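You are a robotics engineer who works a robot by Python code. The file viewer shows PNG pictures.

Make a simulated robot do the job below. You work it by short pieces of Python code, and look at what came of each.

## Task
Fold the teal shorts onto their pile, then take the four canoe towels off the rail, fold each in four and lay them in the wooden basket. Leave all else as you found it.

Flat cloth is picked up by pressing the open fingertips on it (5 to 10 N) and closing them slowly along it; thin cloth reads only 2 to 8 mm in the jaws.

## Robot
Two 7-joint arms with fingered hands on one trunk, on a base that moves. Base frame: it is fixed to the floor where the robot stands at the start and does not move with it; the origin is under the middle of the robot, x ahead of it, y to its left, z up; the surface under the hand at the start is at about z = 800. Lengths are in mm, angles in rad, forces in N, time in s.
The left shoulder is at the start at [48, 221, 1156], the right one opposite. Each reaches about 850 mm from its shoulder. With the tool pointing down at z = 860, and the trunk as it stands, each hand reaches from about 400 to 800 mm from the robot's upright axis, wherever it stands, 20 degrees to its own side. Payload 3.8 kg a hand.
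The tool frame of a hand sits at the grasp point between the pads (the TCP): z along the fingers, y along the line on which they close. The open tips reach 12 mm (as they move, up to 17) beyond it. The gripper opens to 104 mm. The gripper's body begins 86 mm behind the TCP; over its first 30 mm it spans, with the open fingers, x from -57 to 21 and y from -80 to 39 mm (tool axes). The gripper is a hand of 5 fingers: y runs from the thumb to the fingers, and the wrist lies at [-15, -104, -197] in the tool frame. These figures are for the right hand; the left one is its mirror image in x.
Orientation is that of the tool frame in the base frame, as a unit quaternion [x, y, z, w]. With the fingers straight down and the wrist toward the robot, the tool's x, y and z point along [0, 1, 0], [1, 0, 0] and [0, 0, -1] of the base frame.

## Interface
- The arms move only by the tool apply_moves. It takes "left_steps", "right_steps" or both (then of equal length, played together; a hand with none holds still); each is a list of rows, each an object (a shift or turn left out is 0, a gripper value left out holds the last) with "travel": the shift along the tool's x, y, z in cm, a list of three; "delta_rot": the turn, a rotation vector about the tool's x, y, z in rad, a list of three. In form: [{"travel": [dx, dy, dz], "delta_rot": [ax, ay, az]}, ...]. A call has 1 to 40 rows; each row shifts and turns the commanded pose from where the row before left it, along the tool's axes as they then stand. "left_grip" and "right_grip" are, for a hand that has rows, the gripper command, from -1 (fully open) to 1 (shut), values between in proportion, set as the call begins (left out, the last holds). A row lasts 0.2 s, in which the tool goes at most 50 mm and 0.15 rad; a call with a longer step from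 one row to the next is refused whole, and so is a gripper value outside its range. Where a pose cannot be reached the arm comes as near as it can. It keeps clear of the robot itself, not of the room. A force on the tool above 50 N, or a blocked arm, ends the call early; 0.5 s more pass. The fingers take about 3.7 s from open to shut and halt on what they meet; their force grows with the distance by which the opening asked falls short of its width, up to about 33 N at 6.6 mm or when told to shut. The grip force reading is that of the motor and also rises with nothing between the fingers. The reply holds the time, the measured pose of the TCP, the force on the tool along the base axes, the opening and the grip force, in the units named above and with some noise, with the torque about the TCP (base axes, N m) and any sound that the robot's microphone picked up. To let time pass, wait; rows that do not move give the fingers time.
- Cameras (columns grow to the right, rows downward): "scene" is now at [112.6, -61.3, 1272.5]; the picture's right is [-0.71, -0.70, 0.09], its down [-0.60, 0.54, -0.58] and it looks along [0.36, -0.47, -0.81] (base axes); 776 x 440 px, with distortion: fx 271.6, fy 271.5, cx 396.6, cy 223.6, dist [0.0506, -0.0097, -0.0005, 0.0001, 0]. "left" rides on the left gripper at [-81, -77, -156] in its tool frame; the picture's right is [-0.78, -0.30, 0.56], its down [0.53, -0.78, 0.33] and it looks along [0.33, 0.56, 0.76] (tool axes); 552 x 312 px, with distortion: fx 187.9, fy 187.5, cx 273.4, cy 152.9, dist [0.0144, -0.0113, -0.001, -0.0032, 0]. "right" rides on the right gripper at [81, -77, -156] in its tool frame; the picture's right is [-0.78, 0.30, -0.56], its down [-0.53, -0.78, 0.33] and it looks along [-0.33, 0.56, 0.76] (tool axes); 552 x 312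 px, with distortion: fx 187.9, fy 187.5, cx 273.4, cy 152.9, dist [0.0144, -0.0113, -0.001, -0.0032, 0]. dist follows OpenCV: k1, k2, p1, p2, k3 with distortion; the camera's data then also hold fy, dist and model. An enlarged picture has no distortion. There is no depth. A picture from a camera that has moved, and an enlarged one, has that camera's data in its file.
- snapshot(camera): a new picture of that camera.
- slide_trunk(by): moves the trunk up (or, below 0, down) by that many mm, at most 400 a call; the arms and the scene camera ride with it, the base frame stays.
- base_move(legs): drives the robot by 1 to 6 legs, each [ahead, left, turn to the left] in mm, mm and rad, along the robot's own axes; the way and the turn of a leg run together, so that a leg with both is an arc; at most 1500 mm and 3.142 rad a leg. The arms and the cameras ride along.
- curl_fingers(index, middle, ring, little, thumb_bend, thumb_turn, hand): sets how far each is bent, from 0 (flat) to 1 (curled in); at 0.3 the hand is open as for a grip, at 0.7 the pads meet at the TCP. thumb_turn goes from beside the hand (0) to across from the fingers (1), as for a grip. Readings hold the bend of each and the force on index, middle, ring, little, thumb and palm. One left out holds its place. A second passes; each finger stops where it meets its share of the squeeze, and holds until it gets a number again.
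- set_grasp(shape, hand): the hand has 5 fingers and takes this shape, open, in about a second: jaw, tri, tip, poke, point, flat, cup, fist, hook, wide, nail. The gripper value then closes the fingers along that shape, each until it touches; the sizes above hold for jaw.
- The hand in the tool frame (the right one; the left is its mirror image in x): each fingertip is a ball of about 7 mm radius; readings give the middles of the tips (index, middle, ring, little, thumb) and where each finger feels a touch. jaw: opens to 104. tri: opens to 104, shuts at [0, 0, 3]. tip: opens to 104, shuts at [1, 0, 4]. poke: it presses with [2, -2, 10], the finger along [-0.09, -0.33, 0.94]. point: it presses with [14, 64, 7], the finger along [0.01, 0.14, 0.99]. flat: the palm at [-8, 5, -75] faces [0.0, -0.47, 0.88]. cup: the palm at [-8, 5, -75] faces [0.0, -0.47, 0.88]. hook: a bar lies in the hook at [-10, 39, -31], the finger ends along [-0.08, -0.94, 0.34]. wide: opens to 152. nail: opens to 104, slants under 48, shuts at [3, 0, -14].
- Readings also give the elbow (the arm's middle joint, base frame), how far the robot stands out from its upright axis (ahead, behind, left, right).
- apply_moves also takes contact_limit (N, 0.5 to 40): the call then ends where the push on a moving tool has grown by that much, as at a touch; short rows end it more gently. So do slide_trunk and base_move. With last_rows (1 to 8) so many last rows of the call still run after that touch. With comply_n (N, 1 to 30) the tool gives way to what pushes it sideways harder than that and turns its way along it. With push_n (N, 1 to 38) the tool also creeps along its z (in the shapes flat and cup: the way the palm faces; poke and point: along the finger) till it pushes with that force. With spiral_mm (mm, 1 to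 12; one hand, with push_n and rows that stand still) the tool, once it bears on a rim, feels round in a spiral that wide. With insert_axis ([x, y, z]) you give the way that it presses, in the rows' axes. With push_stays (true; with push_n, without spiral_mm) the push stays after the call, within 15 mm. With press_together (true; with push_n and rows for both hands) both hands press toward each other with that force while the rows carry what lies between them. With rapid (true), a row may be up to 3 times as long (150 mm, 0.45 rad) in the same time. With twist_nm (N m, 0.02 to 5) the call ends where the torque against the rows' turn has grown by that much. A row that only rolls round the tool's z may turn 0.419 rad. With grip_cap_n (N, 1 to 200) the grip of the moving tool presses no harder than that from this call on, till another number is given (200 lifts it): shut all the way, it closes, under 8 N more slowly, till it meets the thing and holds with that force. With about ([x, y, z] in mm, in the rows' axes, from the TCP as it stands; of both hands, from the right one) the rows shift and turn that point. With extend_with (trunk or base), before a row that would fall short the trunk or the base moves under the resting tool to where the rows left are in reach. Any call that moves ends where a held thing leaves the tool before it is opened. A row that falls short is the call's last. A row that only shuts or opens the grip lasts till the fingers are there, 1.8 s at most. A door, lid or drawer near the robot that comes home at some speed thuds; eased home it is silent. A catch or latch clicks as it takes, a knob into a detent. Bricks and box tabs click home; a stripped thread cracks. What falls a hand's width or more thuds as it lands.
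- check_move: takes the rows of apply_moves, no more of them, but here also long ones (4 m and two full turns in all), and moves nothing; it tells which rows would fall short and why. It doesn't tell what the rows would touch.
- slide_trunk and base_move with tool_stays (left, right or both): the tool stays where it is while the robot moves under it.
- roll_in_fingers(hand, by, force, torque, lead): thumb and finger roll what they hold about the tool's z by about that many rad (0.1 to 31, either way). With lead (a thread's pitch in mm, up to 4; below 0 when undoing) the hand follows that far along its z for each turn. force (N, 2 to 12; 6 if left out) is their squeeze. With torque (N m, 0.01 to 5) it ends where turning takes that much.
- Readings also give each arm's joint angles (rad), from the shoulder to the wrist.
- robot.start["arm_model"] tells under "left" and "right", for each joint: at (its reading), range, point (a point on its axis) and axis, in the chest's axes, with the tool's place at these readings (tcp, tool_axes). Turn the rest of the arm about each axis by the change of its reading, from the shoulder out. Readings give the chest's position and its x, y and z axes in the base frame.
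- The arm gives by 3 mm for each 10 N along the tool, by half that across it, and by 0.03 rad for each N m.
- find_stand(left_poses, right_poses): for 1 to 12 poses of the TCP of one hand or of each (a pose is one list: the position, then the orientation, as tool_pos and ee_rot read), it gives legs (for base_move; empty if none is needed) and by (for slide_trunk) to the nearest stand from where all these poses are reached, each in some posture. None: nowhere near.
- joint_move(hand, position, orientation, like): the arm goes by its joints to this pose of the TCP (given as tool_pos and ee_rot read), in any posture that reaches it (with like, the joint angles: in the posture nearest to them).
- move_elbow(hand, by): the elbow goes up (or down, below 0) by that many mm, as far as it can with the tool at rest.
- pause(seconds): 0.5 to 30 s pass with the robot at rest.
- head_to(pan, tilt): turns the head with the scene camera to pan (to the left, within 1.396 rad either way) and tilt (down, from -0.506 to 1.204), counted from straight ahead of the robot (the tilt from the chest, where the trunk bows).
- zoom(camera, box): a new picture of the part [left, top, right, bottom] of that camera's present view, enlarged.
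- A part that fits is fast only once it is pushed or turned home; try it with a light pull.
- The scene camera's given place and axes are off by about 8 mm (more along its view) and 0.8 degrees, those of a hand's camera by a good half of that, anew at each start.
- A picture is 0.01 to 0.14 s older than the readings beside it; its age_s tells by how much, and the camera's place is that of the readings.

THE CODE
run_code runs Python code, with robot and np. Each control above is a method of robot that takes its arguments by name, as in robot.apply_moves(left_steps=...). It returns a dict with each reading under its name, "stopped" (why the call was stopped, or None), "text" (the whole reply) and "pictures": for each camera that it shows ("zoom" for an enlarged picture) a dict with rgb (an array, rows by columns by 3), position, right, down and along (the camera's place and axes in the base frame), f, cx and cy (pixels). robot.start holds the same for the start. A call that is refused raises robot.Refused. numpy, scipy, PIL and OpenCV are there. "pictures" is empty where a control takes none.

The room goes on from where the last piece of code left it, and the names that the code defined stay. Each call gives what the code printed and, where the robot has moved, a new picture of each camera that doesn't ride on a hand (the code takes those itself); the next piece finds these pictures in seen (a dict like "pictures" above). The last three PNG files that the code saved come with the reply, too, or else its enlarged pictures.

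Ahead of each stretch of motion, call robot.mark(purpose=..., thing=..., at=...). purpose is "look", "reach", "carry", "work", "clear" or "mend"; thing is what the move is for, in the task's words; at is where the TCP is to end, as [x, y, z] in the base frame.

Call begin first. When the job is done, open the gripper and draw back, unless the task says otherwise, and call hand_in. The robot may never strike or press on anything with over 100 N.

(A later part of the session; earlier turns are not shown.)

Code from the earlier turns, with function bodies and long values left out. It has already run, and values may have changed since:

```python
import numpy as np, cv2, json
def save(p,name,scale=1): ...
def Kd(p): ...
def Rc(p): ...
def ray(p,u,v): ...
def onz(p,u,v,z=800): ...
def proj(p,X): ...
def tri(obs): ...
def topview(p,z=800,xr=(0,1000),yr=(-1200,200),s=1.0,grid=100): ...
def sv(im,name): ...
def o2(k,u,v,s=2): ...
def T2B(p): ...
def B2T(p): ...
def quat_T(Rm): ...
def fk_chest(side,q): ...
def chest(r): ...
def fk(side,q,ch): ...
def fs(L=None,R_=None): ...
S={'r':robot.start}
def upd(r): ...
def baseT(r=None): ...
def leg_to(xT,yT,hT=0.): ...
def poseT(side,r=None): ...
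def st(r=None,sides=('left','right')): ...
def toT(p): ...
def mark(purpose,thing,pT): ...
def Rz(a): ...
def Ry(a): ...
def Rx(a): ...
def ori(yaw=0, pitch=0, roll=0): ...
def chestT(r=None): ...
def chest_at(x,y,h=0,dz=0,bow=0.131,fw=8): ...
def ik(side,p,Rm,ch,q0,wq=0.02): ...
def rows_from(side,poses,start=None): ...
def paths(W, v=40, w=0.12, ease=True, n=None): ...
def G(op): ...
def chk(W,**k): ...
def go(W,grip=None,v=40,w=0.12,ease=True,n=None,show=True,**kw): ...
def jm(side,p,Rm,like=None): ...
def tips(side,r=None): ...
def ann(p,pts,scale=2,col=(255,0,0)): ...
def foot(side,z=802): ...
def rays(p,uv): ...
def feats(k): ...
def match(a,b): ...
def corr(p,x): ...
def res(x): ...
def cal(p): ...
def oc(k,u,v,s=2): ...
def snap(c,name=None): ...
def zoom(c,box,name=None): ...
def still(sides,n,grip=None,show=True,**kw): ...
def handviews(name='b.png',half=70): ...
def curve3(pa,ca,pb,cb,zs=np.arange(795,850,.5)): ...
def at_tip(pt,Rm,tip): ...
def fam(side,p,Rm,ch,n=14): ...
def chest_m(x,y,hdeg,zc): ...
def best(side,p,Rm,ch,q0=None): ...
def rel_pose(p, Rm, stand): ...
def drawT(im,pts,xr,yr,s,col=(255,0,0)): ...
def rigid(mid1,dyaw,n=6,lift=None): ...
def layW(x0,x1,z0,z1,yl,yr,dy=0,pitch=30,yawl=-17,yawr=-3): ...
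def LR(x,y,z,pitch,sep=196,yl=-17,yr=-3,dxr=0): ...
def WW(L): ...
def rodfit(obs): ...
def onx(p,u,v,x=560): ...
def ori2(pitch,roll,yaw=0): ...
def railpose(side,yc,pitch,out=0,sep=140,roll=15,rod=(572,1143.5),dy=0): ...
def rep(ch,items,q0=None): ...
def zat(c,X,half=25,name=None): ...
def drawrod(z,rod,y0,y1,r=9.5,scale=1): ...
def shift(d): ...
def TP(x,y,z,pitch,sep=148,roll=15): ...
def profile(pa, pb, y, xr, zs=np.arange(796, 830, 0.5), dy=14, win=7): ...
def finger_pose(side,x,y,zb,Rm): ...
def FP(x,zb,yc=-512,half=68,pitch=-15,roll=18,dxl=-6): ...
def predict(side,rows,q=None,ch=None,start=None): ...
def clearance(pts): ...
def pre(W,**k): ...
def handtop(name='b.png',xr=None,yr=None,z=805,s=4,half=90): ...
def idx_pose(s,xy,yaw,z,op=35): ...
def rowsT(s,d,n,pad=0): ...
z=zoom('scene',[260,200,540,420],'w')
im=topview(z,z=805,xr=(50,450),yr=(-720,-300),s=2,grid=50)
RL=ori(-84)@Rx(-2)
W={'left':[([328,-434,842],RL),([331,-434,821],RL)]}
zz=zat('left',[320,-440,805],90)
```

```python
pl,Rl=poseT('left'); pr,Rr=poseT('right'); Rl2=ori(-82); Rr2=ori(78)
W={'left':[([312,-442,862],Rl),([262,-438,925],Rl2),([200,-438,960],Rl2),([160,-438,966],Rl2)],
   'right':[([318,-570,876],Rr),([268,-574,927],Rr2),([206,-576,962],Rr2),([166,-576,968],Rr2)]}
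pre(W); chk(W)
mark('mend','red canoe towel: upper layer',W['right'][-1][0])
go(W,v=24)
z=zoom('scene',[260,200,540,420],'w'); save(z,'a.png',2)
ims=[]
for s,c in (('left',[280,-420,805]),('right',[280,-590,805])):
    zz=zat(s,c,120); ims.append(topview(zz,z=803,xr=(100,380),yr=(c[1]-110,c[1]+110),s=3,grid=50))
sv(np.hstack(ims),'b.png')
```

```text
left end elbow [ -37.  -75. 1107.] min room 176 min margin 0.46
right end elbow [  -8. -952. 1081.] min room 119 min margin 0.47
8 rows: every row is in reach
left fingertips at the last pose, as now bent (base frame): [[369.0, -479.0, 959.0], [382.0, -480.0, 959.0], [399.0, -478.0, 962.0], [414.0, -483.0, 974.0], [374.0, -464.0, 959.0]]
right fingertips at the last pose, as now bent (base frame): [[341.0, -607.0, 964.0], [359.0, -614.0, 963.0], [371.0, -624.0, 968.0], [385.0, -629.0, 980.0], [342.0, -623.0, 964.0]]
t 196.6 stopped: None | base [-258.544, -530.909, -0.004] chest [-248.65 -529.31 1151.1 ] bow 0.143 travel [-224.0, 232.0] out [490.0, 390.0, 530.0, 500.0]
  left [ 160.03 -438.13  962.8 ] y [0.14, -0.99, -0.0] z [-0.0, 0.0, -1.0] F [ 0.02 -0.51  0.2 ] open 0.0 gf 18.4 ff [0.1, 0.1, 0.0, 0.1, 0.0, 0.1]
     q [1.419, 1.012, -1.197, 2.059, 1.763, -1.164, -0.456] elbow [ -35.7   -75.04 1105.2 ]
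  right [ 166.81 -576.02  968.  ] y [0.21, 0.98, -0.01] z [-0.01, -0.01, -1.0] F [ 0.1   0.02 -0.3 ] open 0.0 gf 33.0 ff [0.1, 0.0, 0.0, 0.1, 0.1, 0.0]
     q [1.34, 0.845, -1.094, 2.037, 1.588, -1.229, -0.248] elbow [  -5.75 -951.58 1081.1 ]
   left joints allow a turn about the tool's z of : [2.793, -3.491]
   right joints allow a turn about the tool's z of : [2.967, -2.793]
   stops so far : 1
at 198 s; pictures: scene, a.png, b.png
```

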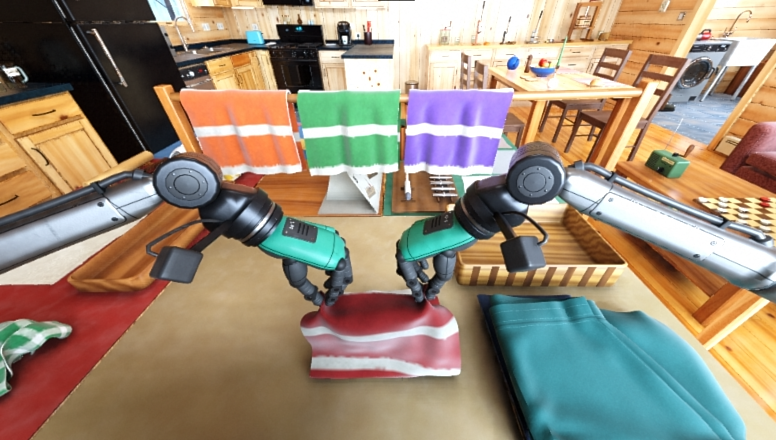

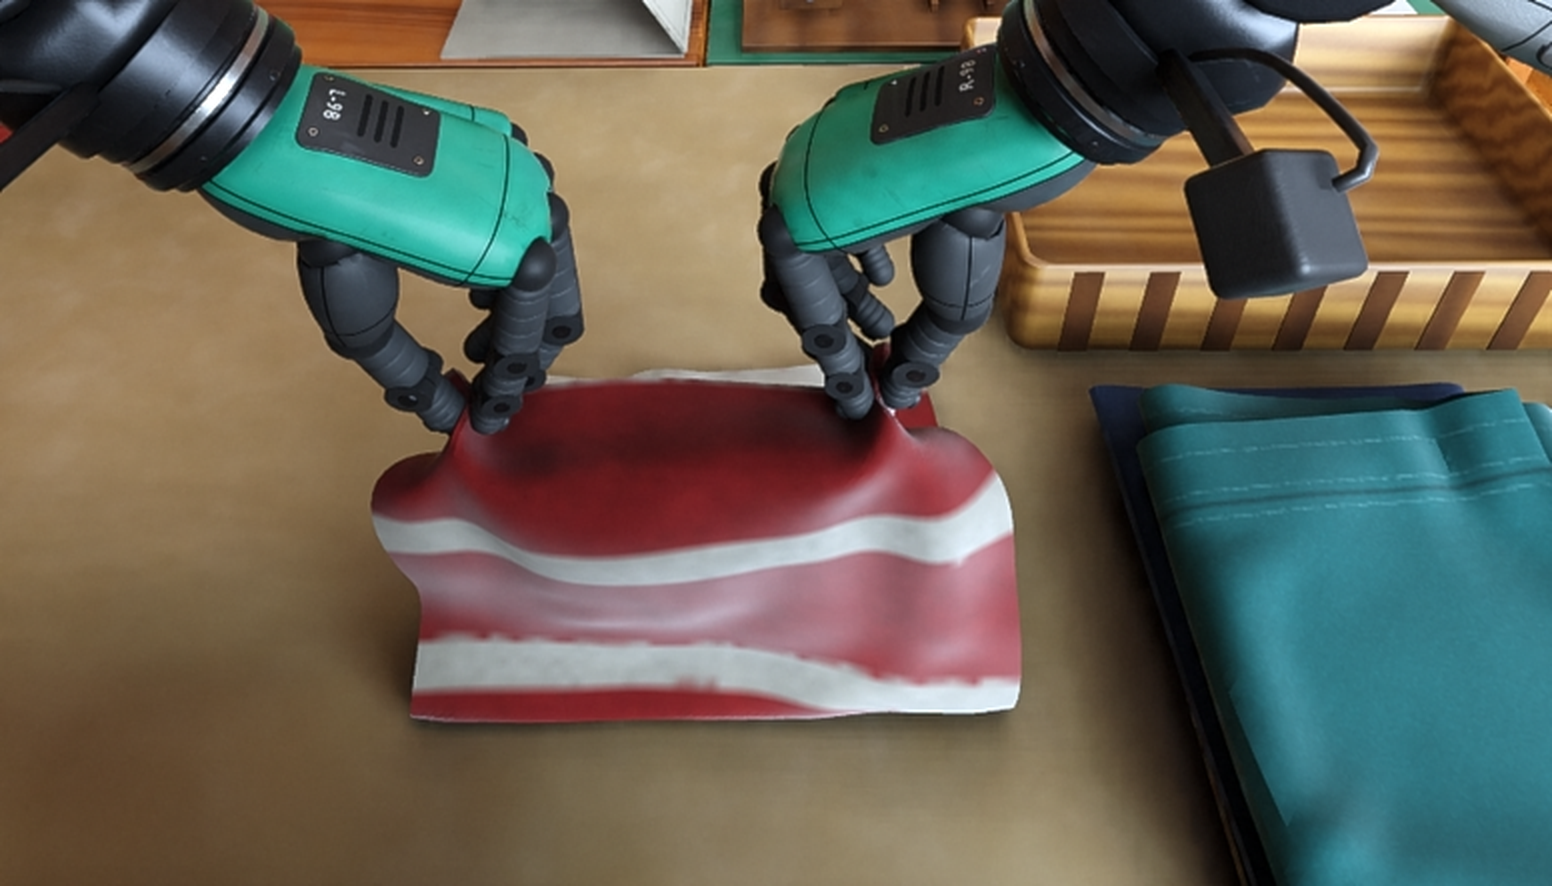

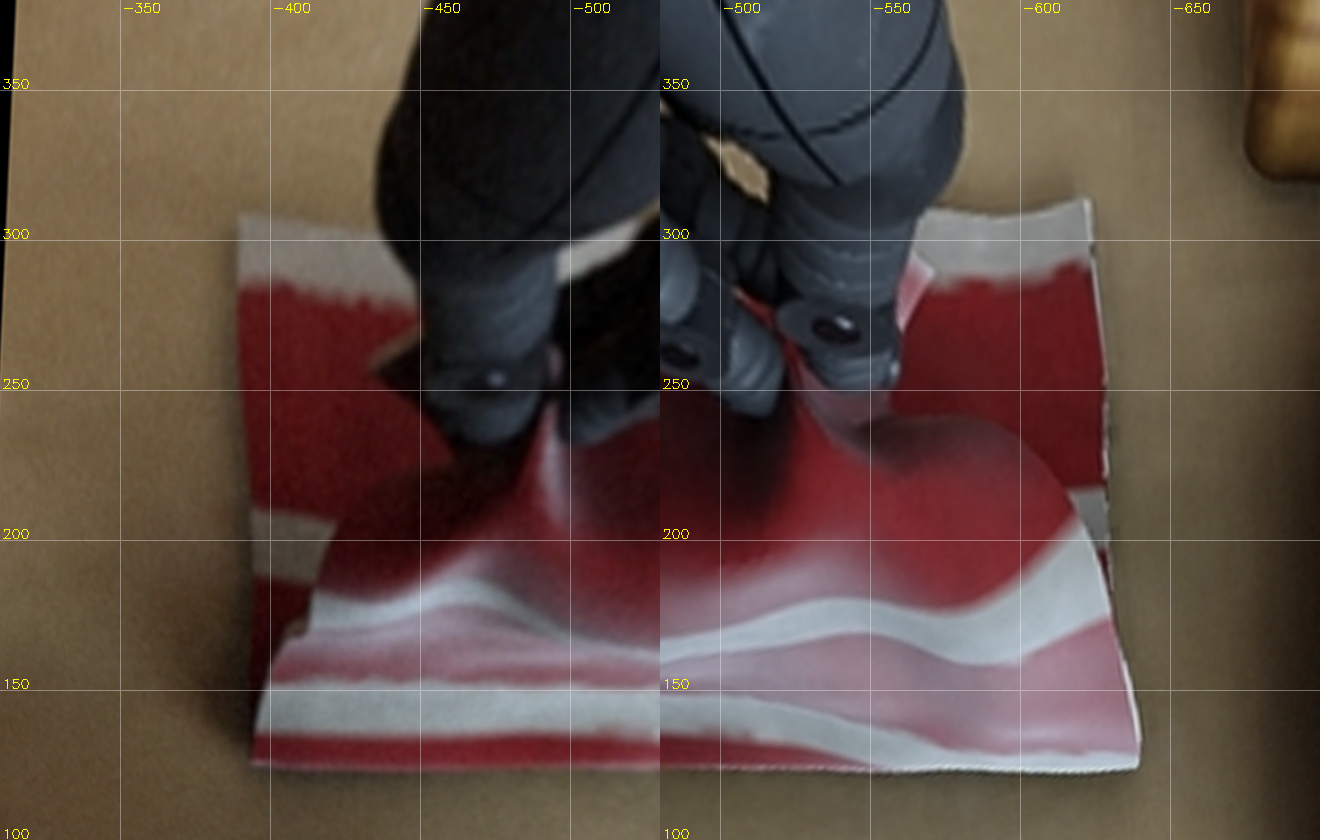

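```python
W={'left':[([224,-437,936],Rl2),([268,-436,880],Rl2),([287,-435,836],Rl2)],
   'right':[([230,-577,938],Rr2),([275,-578,880],Rr2),([294,-579,833],Rr2)]}
mark('work','red canoe towel: first fold',W['right'][-1][0])
go(W,v=22)
z=zoom('scene',[260,200,540,420],'w'); save(z,'a.png',2)
handtop('b.png')
```

```text
t 200.1 stopped: None | base [-258.544, -530.909, -0.004] chest [-248.87 -529.25 1152.1 ] bow 0.142 travel [-224.0, 232.0] out [620.0, 390.0, 460.0, 430.0]
  left [ 287.22 -435.6   834.4 ] y [0.14, -0.99, -0.0] z [-0.0, 0.0, -1.0] F [ 0.15 -1.09  0.2 ] open 0.0 gf 18.1 ff [0.1, 0.0, 0.0, 0.0, 0.0, 0.0]
     q [1.292, 0.686, -1.281, 1.412, 1.731, -1.084, -0.88] elbow [  16.7  -145.12 1054.1 ]
  right [ 295.21 -577.32  833.2 ] y [0.2, 0.98, 0.0] z [-0.0, 0.0, -1.0] F [ 0.3   0.89 -0.2 ] open 0.0 gf 33.2 ff [0.0, 0.0, 0.0, 0.0, 0.1, 0.0]
     q [1.227, 0.565, -1.187, 1.382, 1.573, -1.084, -0.735] elbow [  26.43 -883.43 1034.9 ]
   left joints allow a turn about the tool's z of : [1.396, -3.84]
   right joints allow a turn about the tool's z of : [3.491, -1.047]
   stops so far : 1
at 200 s; pictures: scene, a.png, b.png
```

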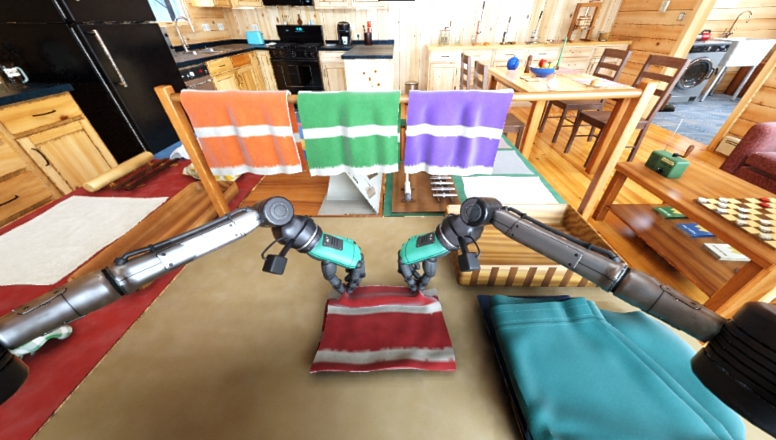

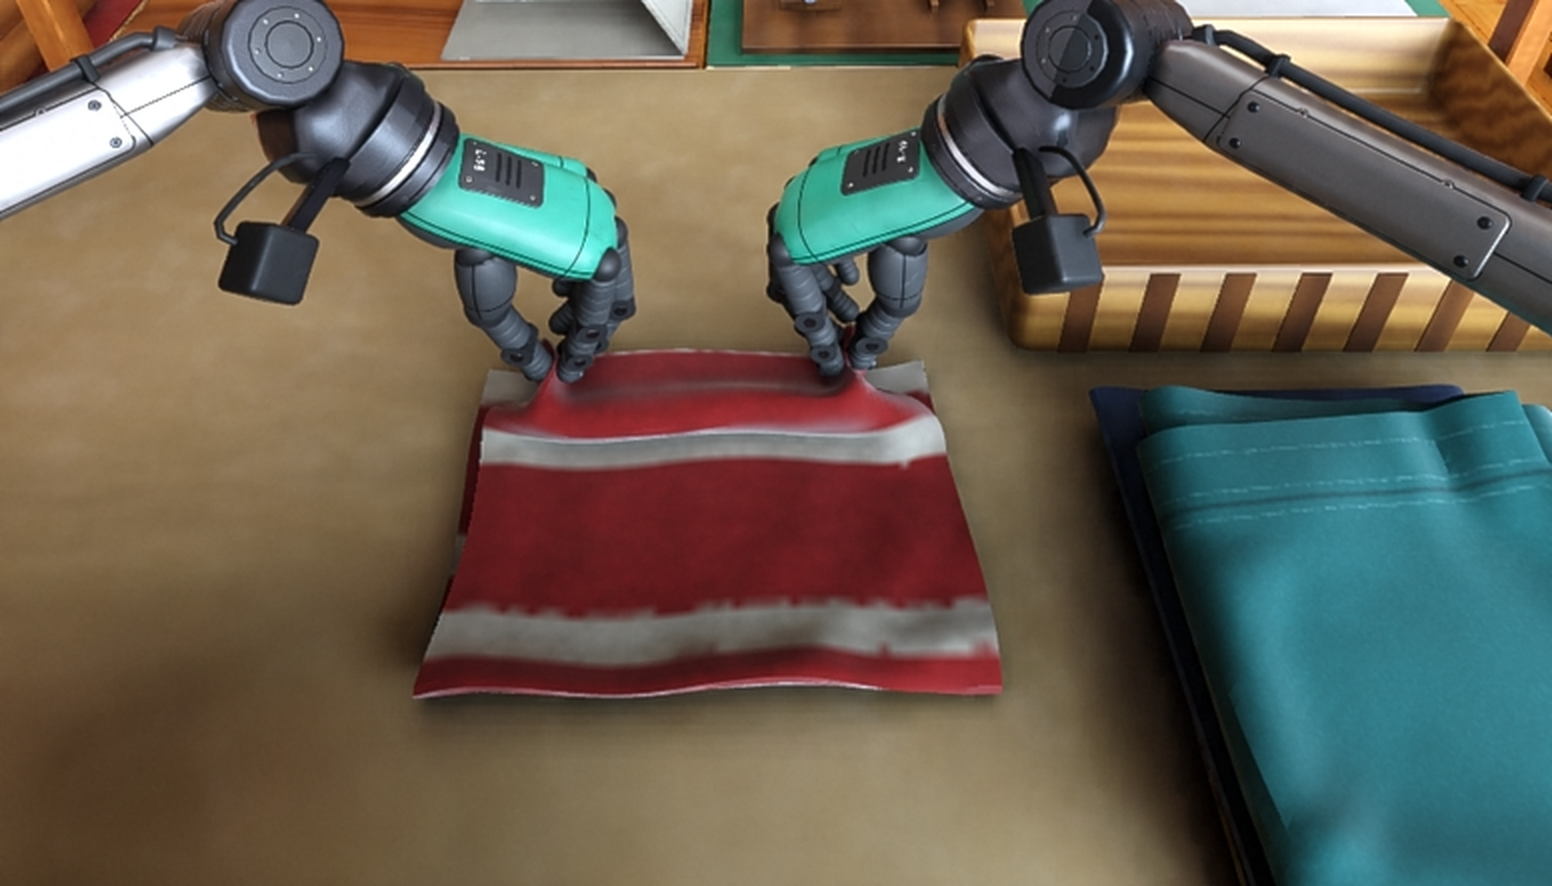

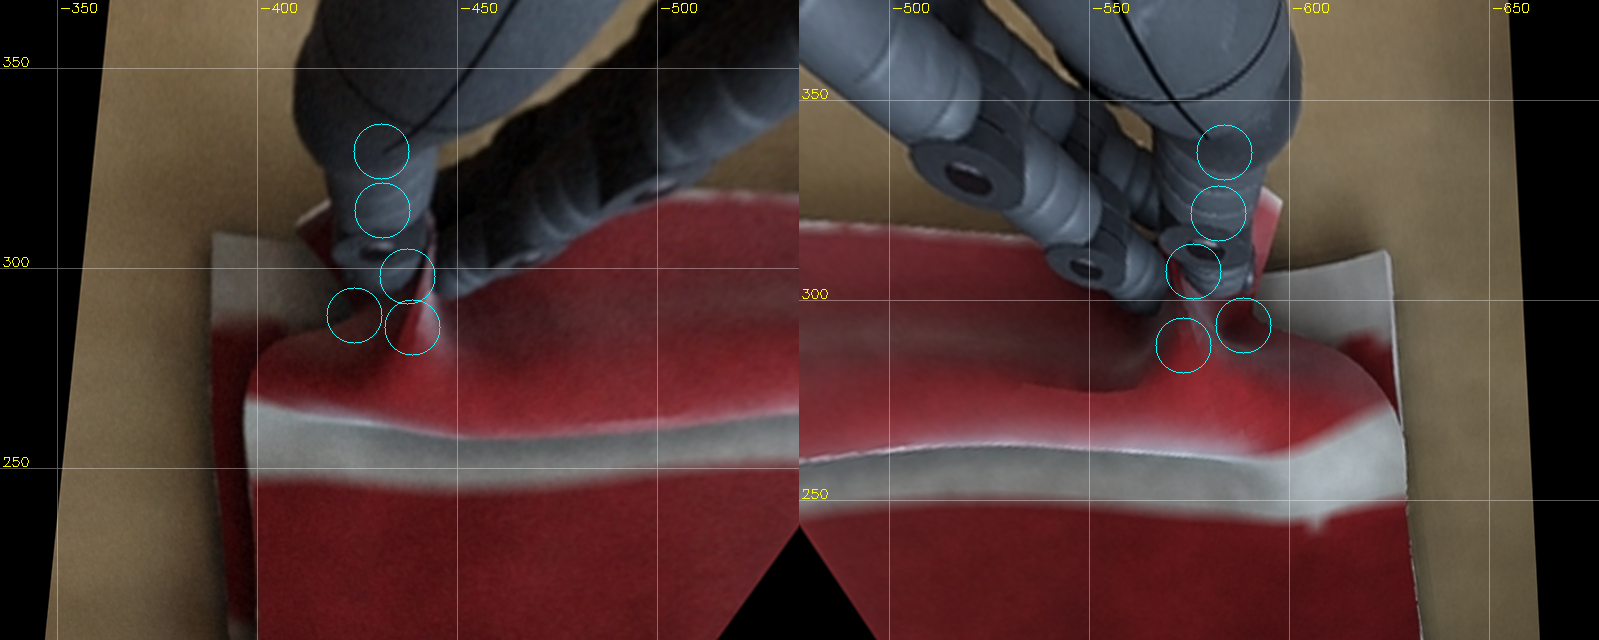

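```python
W={'left':[([258,-436,905],Rl2),([185,-436,948],Rl2),([122,-436,942],Rl2)],
   'right':[([264,-578,907],Rr2),([191,-578,952],Rr2),([128,-578,948],Rr2)]}
pre(W)
mark('mend','red canoe towel: first fold',W['right'][-1][0])
go(W,v=26)
z=zoom('scene',[260,220,540,440],'w'); save(z,'a.png',2)
ims=[]
for s,c in (('left',[200,-420,805]),('right',[200,-590,805])):
    zz=zat(s,c,130); ims.append(topview(zz,z=803,xr=(60,340),yr=(c[1]-110,c[1]+110),s=3,grid=50))
sv(np.hstack(ims),'b.png')
```

```text
left end elbow [ -61.  -58. 1103.] min room 193 min margin 0.30
right end elbow [ -27. -970. 1077.] min room 109 min margin 0.32
t 202.6 stopped: None | base [-258.544, -530.909, -0.004] chest [-248.48 -529.16 1151.5 ] bow 0.143 travel [-224.0, 232.0] out [450.0, 390.0, 540.0, 510.0]
  left [ 122.2  -435.81  943.3 ] y [0.14, -0.99, 0.01] z [-0.0, -0.01, -1.0] F [-0.21 -1.28  0.3 ] open 0.0 gf 17.9 ff [0.0, 0.0, 0.1, 0.0, 0.0, 0.0]
     q [1.367, 1.117, -1.22, 2.213, 1.723, -1.08, -0.41] elbow [ -62.35  -57.77 1104.  ]
  right [ 127.17 -578.24  948.  ] y [0.21, 0.98, 0.0] z [0.0, 0.0, -1.0] F [ 0.48  1.04 -0.7 ] open 0.0 gf 33.3 ff [0.1, 0.1, 0.1, 0.0, 0.1, 0.0]
     q [1.292, 0.946, -1.129, 2.203, 1.538, -1.147, -0.183] elbow [ -27.77 -971.13 1078.9 ]
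   left joints allow a turn about the tool's z of : [2.967, -1.047]
   right joints allow a turn about the tool's z of : [2.793, -3.142]
   stops so far : 1
at 204 s; pictures: scene, a.png, b.png
```

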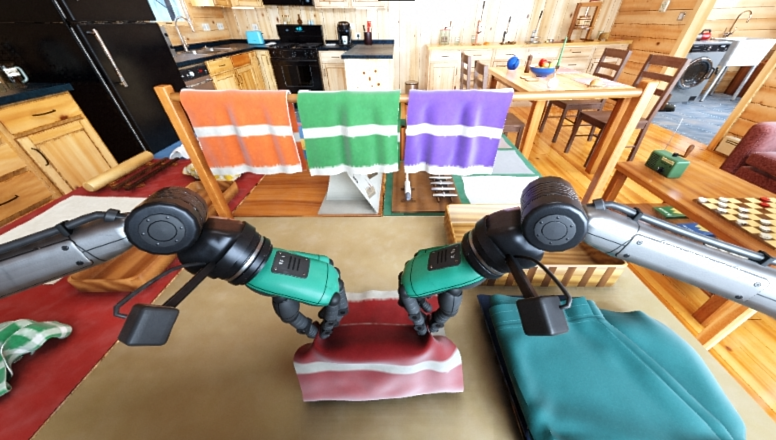

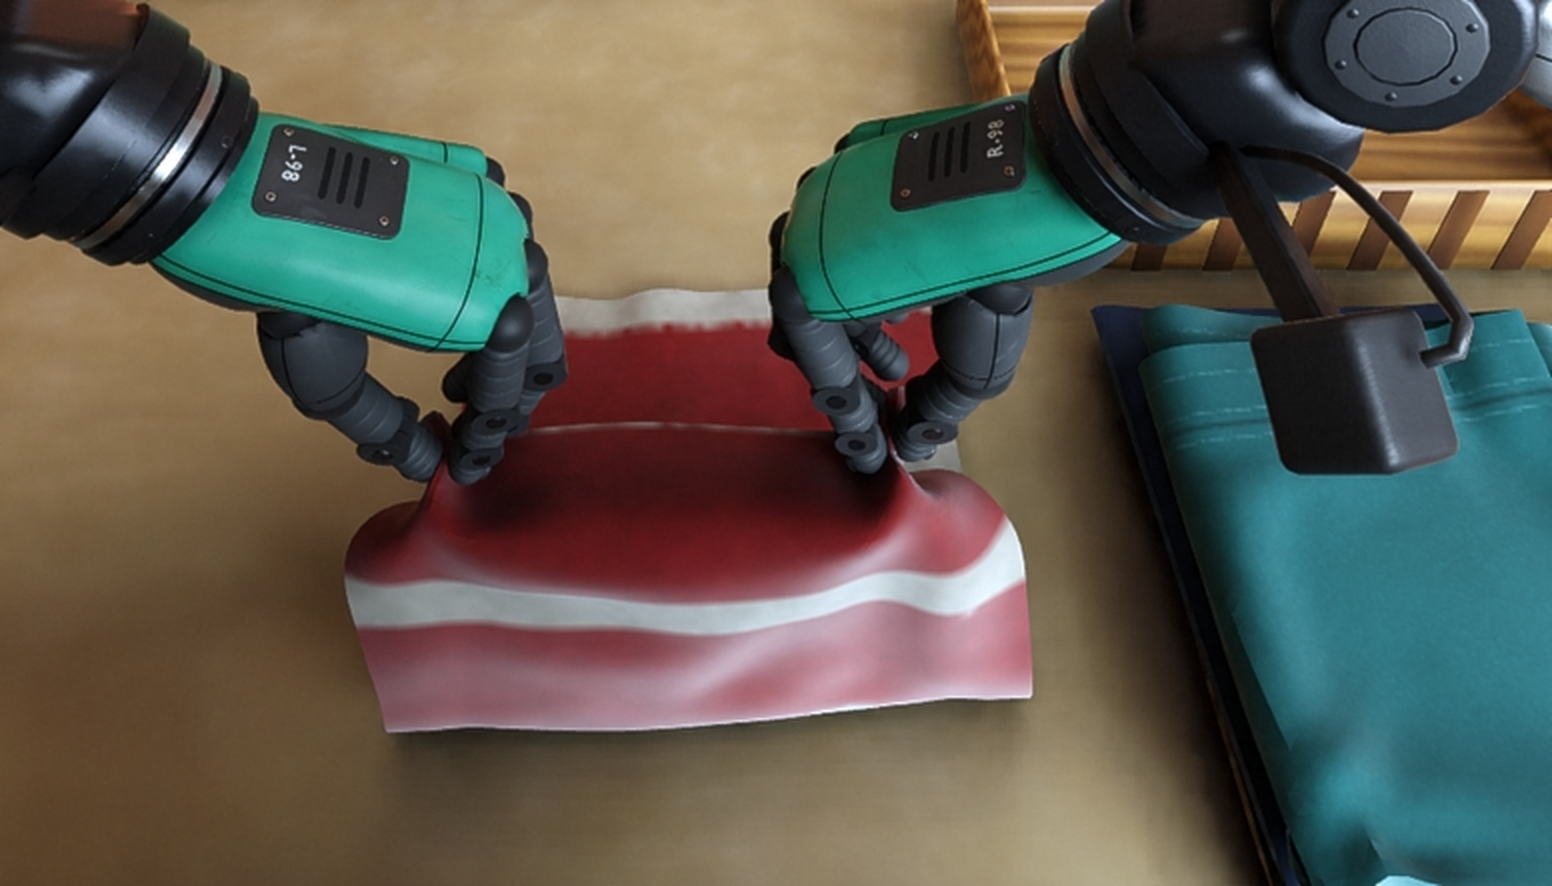

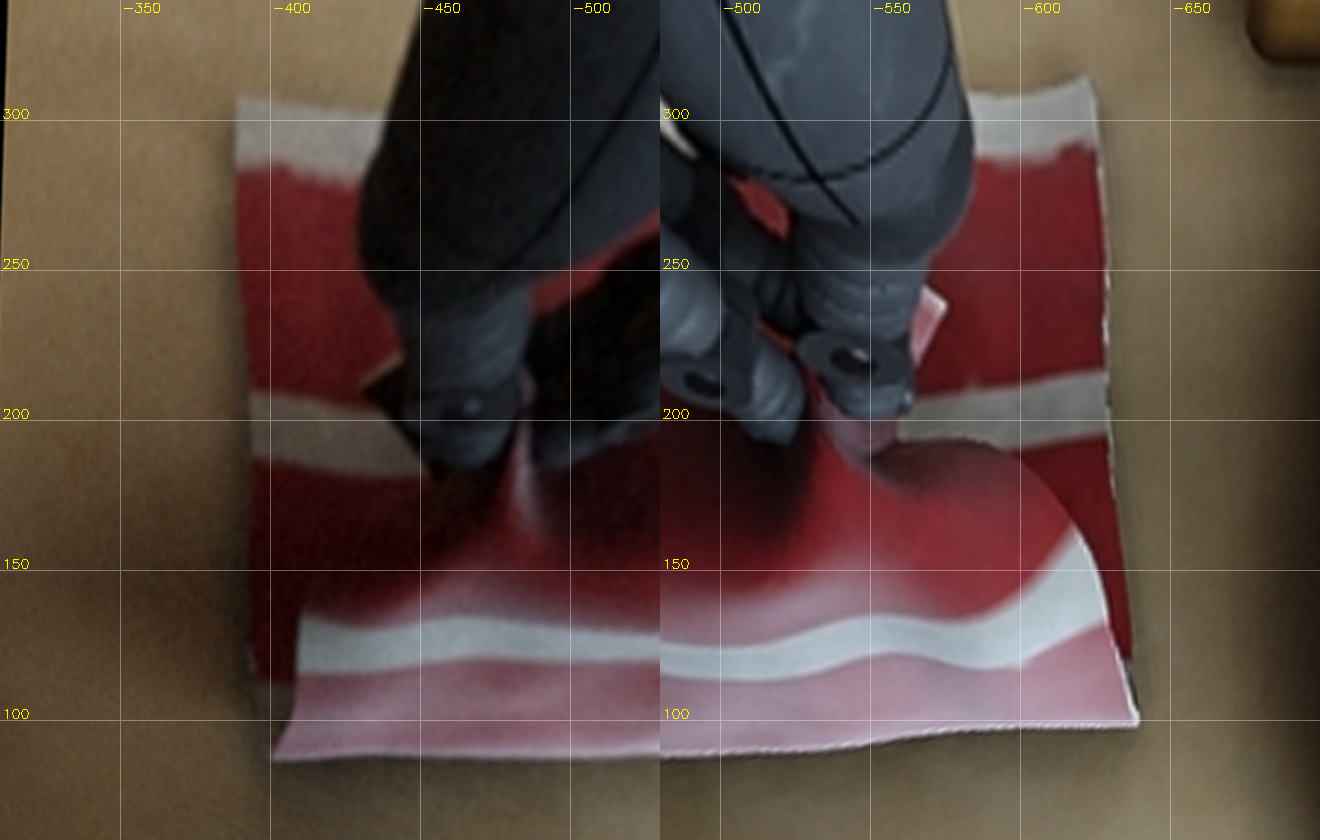

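```python
W={'left':[([192,-436,924],Rl2),([236,-436,882],Rl2)],
   'right':[([198,-578,929],Rr2),([243,-578,885],Rr2)]}
mark('work','red canoe towel: first fold',W['right'][-1][0])
go(W,v=24)
z=zoom('scene',[260,220,540,440],'w'); save(z,'a.png',2)
ims=[]
for s,c in (('left',[200,-420,805]),('right',[200,-590,805])):
    zz=zat(s,c,130); ims.append(topview(zz,z=803,xr=(60,340),yr=(c[1]-110,c[1]+110),s=3,grid=50))
sv(np.hstack(ims),'b.png')
```

```text
t 205.4 stopped: None | base [-258.544, -530.909, -0.004] chest [-248.79 -529.13 1152.  ] bow 0.142 travel [-224.0, 232.0] out [570.0, 390.0, 500.0, 470.0]
  left [ 236.25 -435.96  881.5 ] y [0.13, -0.99, 0.0] z [0.0, -0.0, -1.0] F [-0.29 -1.4   0.1 ] open 0.0 gf 18.1 ff [0.0, 0.1, 0.0, 0.0, 0.0, 0.0]
     q [1.326, 0.845, -1.272, 1.714, 1.719, -1.089, -0.703] elbow [  -7.39 -108.56 1073.  ]
  right [ 243.1  -577.64  884.8 ] y [0.21, 0.98, -0.0] z [-0.0, -0.0, -1.0] F [-0.06  0.7  -0.1 ] open 0.0 gf 33.1 ff [0.0, 0.0, 0.1, 0.0, 0.0, 0.1]
     q [1.269, 0.712, -1.187, 1.693, 1.557, -1.119, -0.518] elbow [  11.77 -920.76 1054.  ]
   left joints allow a turn about the tool's z of : [2.443, -3.316]
   right joints allow a turn about the tool's z of : [3.316, -2.443]
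   stops so far : 1
at 205 s; pictures: scene, a.png, b.png
```

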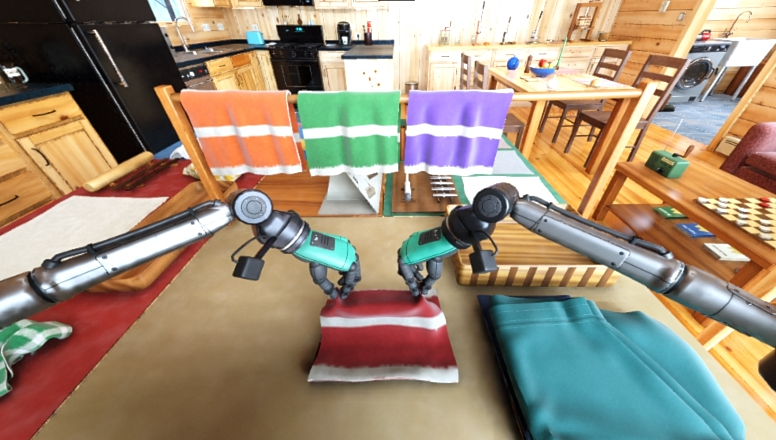

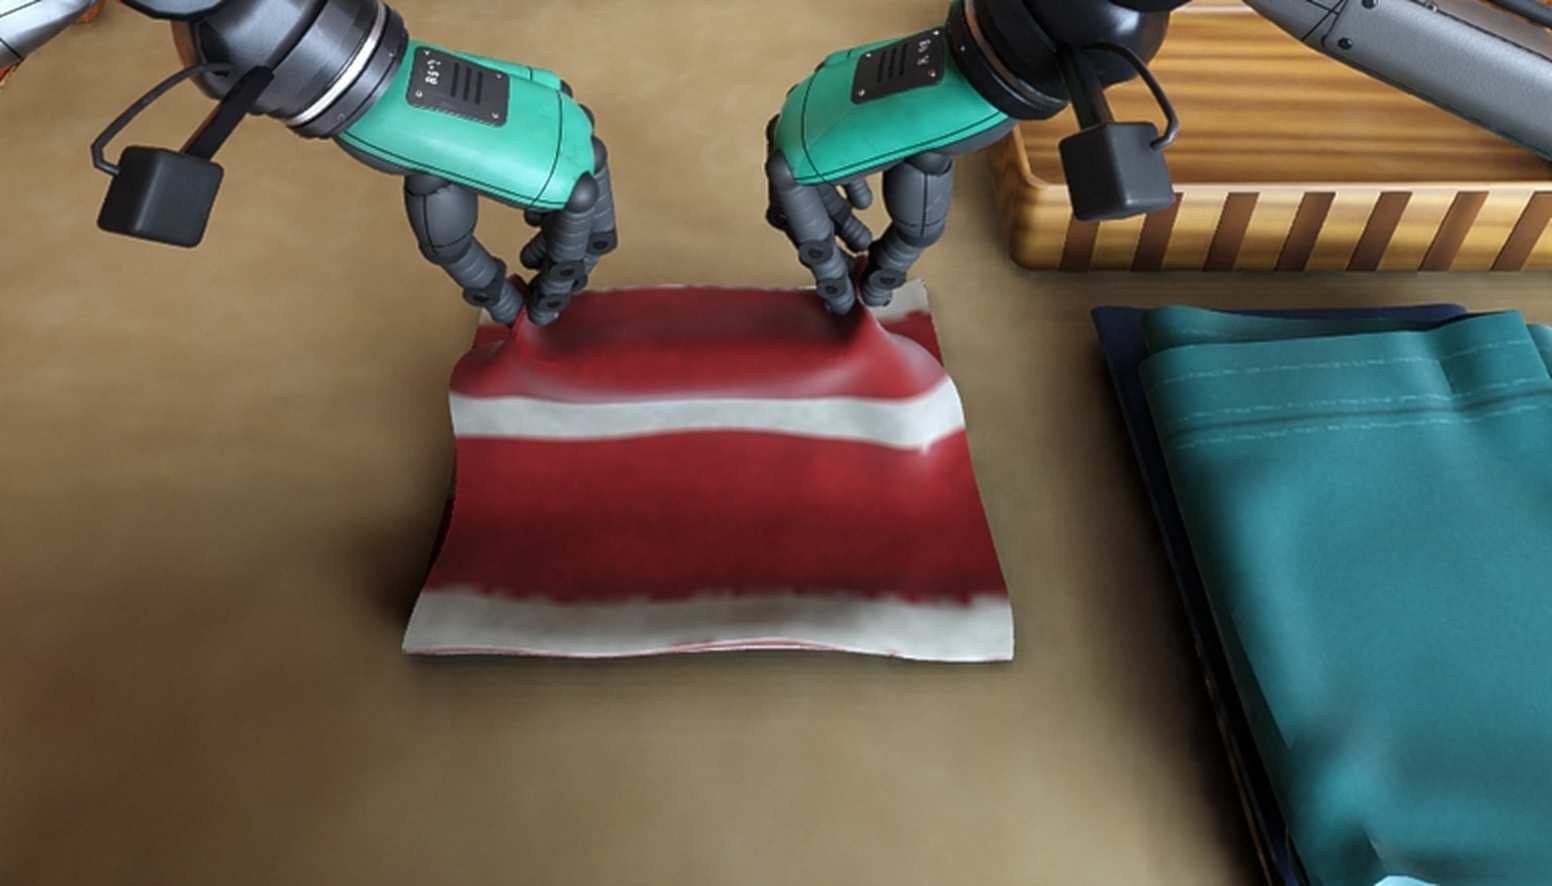

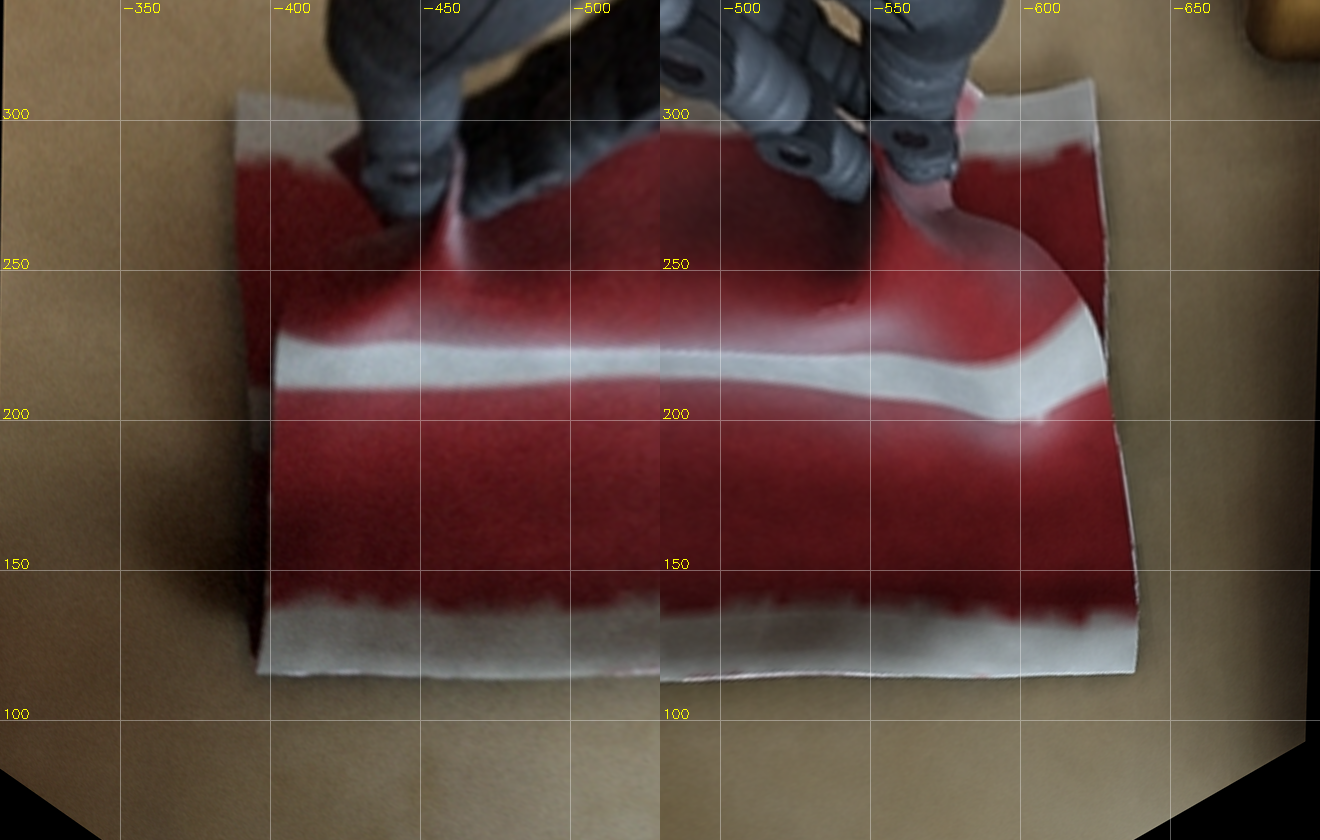

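```python
W={'left':[([268,-435,848],Rl2),([287,-434,823],Rl2)],
   'right':[([275,-579,848],Rr2),([294,-579,821],Rr2)]}
mark('work','red canoe towel: first fold',W['right'][-1][0])
go(W,v=18,show=False)
W={'left':[([287,-417,822],Rl2)],'right':[([294,-594,820],Rr2)]}
mark('clear','red canoe towel',W['right'][-1][0])
go(W,grip=G(44),n=7,ease=False,show=False)
W={'left':[([283,-416,848],Rl2)],'right':[([294,-590,848],Rr2)]}
go(W,grip=G(60),n=3)
z=zoom('scene',[260,200,540,420],'w'); save(z,'a.png',2)
sv(topview(z,z=808,xr=(50,450),yr=(-720,-300),s=2,grid=50),'c.png')
ims=[]
for s,c in (('left',[200,-420,805]),('right',[200,-590,805])):
    zz=zat(s,c,150); ims.append(topview(zz,z=808,xr=(80,360),yr=(c[1]-110,c[1]+110),s=3,grid=50))
sv(np.hstack(ims),'b.png')
```

```text
t 210.0 stopped: None | base [-258.447, -530.887, -0.004] chest [-248.79 -529.13 1152.1 ] bow 0.142 travel [-224.0, 232.0] out [620.0, 390.0, 480.0, 440.0]
  left [ 282.65 -416.13  847.7 ] y [0.14, -0.99, 0.0] z [0.0, -0.0, -1.0] F [ 0.02 -0.1   0.  ] open 58.5 gf 0.1 ff [0.0, 0.1, 0.1, 0.1, 0.0, 0.1]
     q [1.3, 0.75, -1.272, 1.459, 1.759, -1.096, -0.887] elbow [   7.83 -129.64 1061.  ]
  right [ 293.98 -590.04  847.6 ] y [0.21, 0.98, -0.0] z [-0.01, -0.0, -1.0] F [ 0.17 -0.27 -0.5 ] open 59.3 gf 0.0 ff [0.0, 0.0, 0.0, 0.1, 0.0, 0.1]
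     q [1.239, 0.597, -1.166, 1.412, 1.581, -1.121, -0.721] elbow [  24.63 -891.96 1039.8 ]
   left joints allow a turn about the tool's z of : [2.094, -3.665]
   right joints allow a turn about the tool's z of : [3.665, -1.222]
   stops so far : 1
at 210 s; pictures: scene, a.png, c.png, b.png
```

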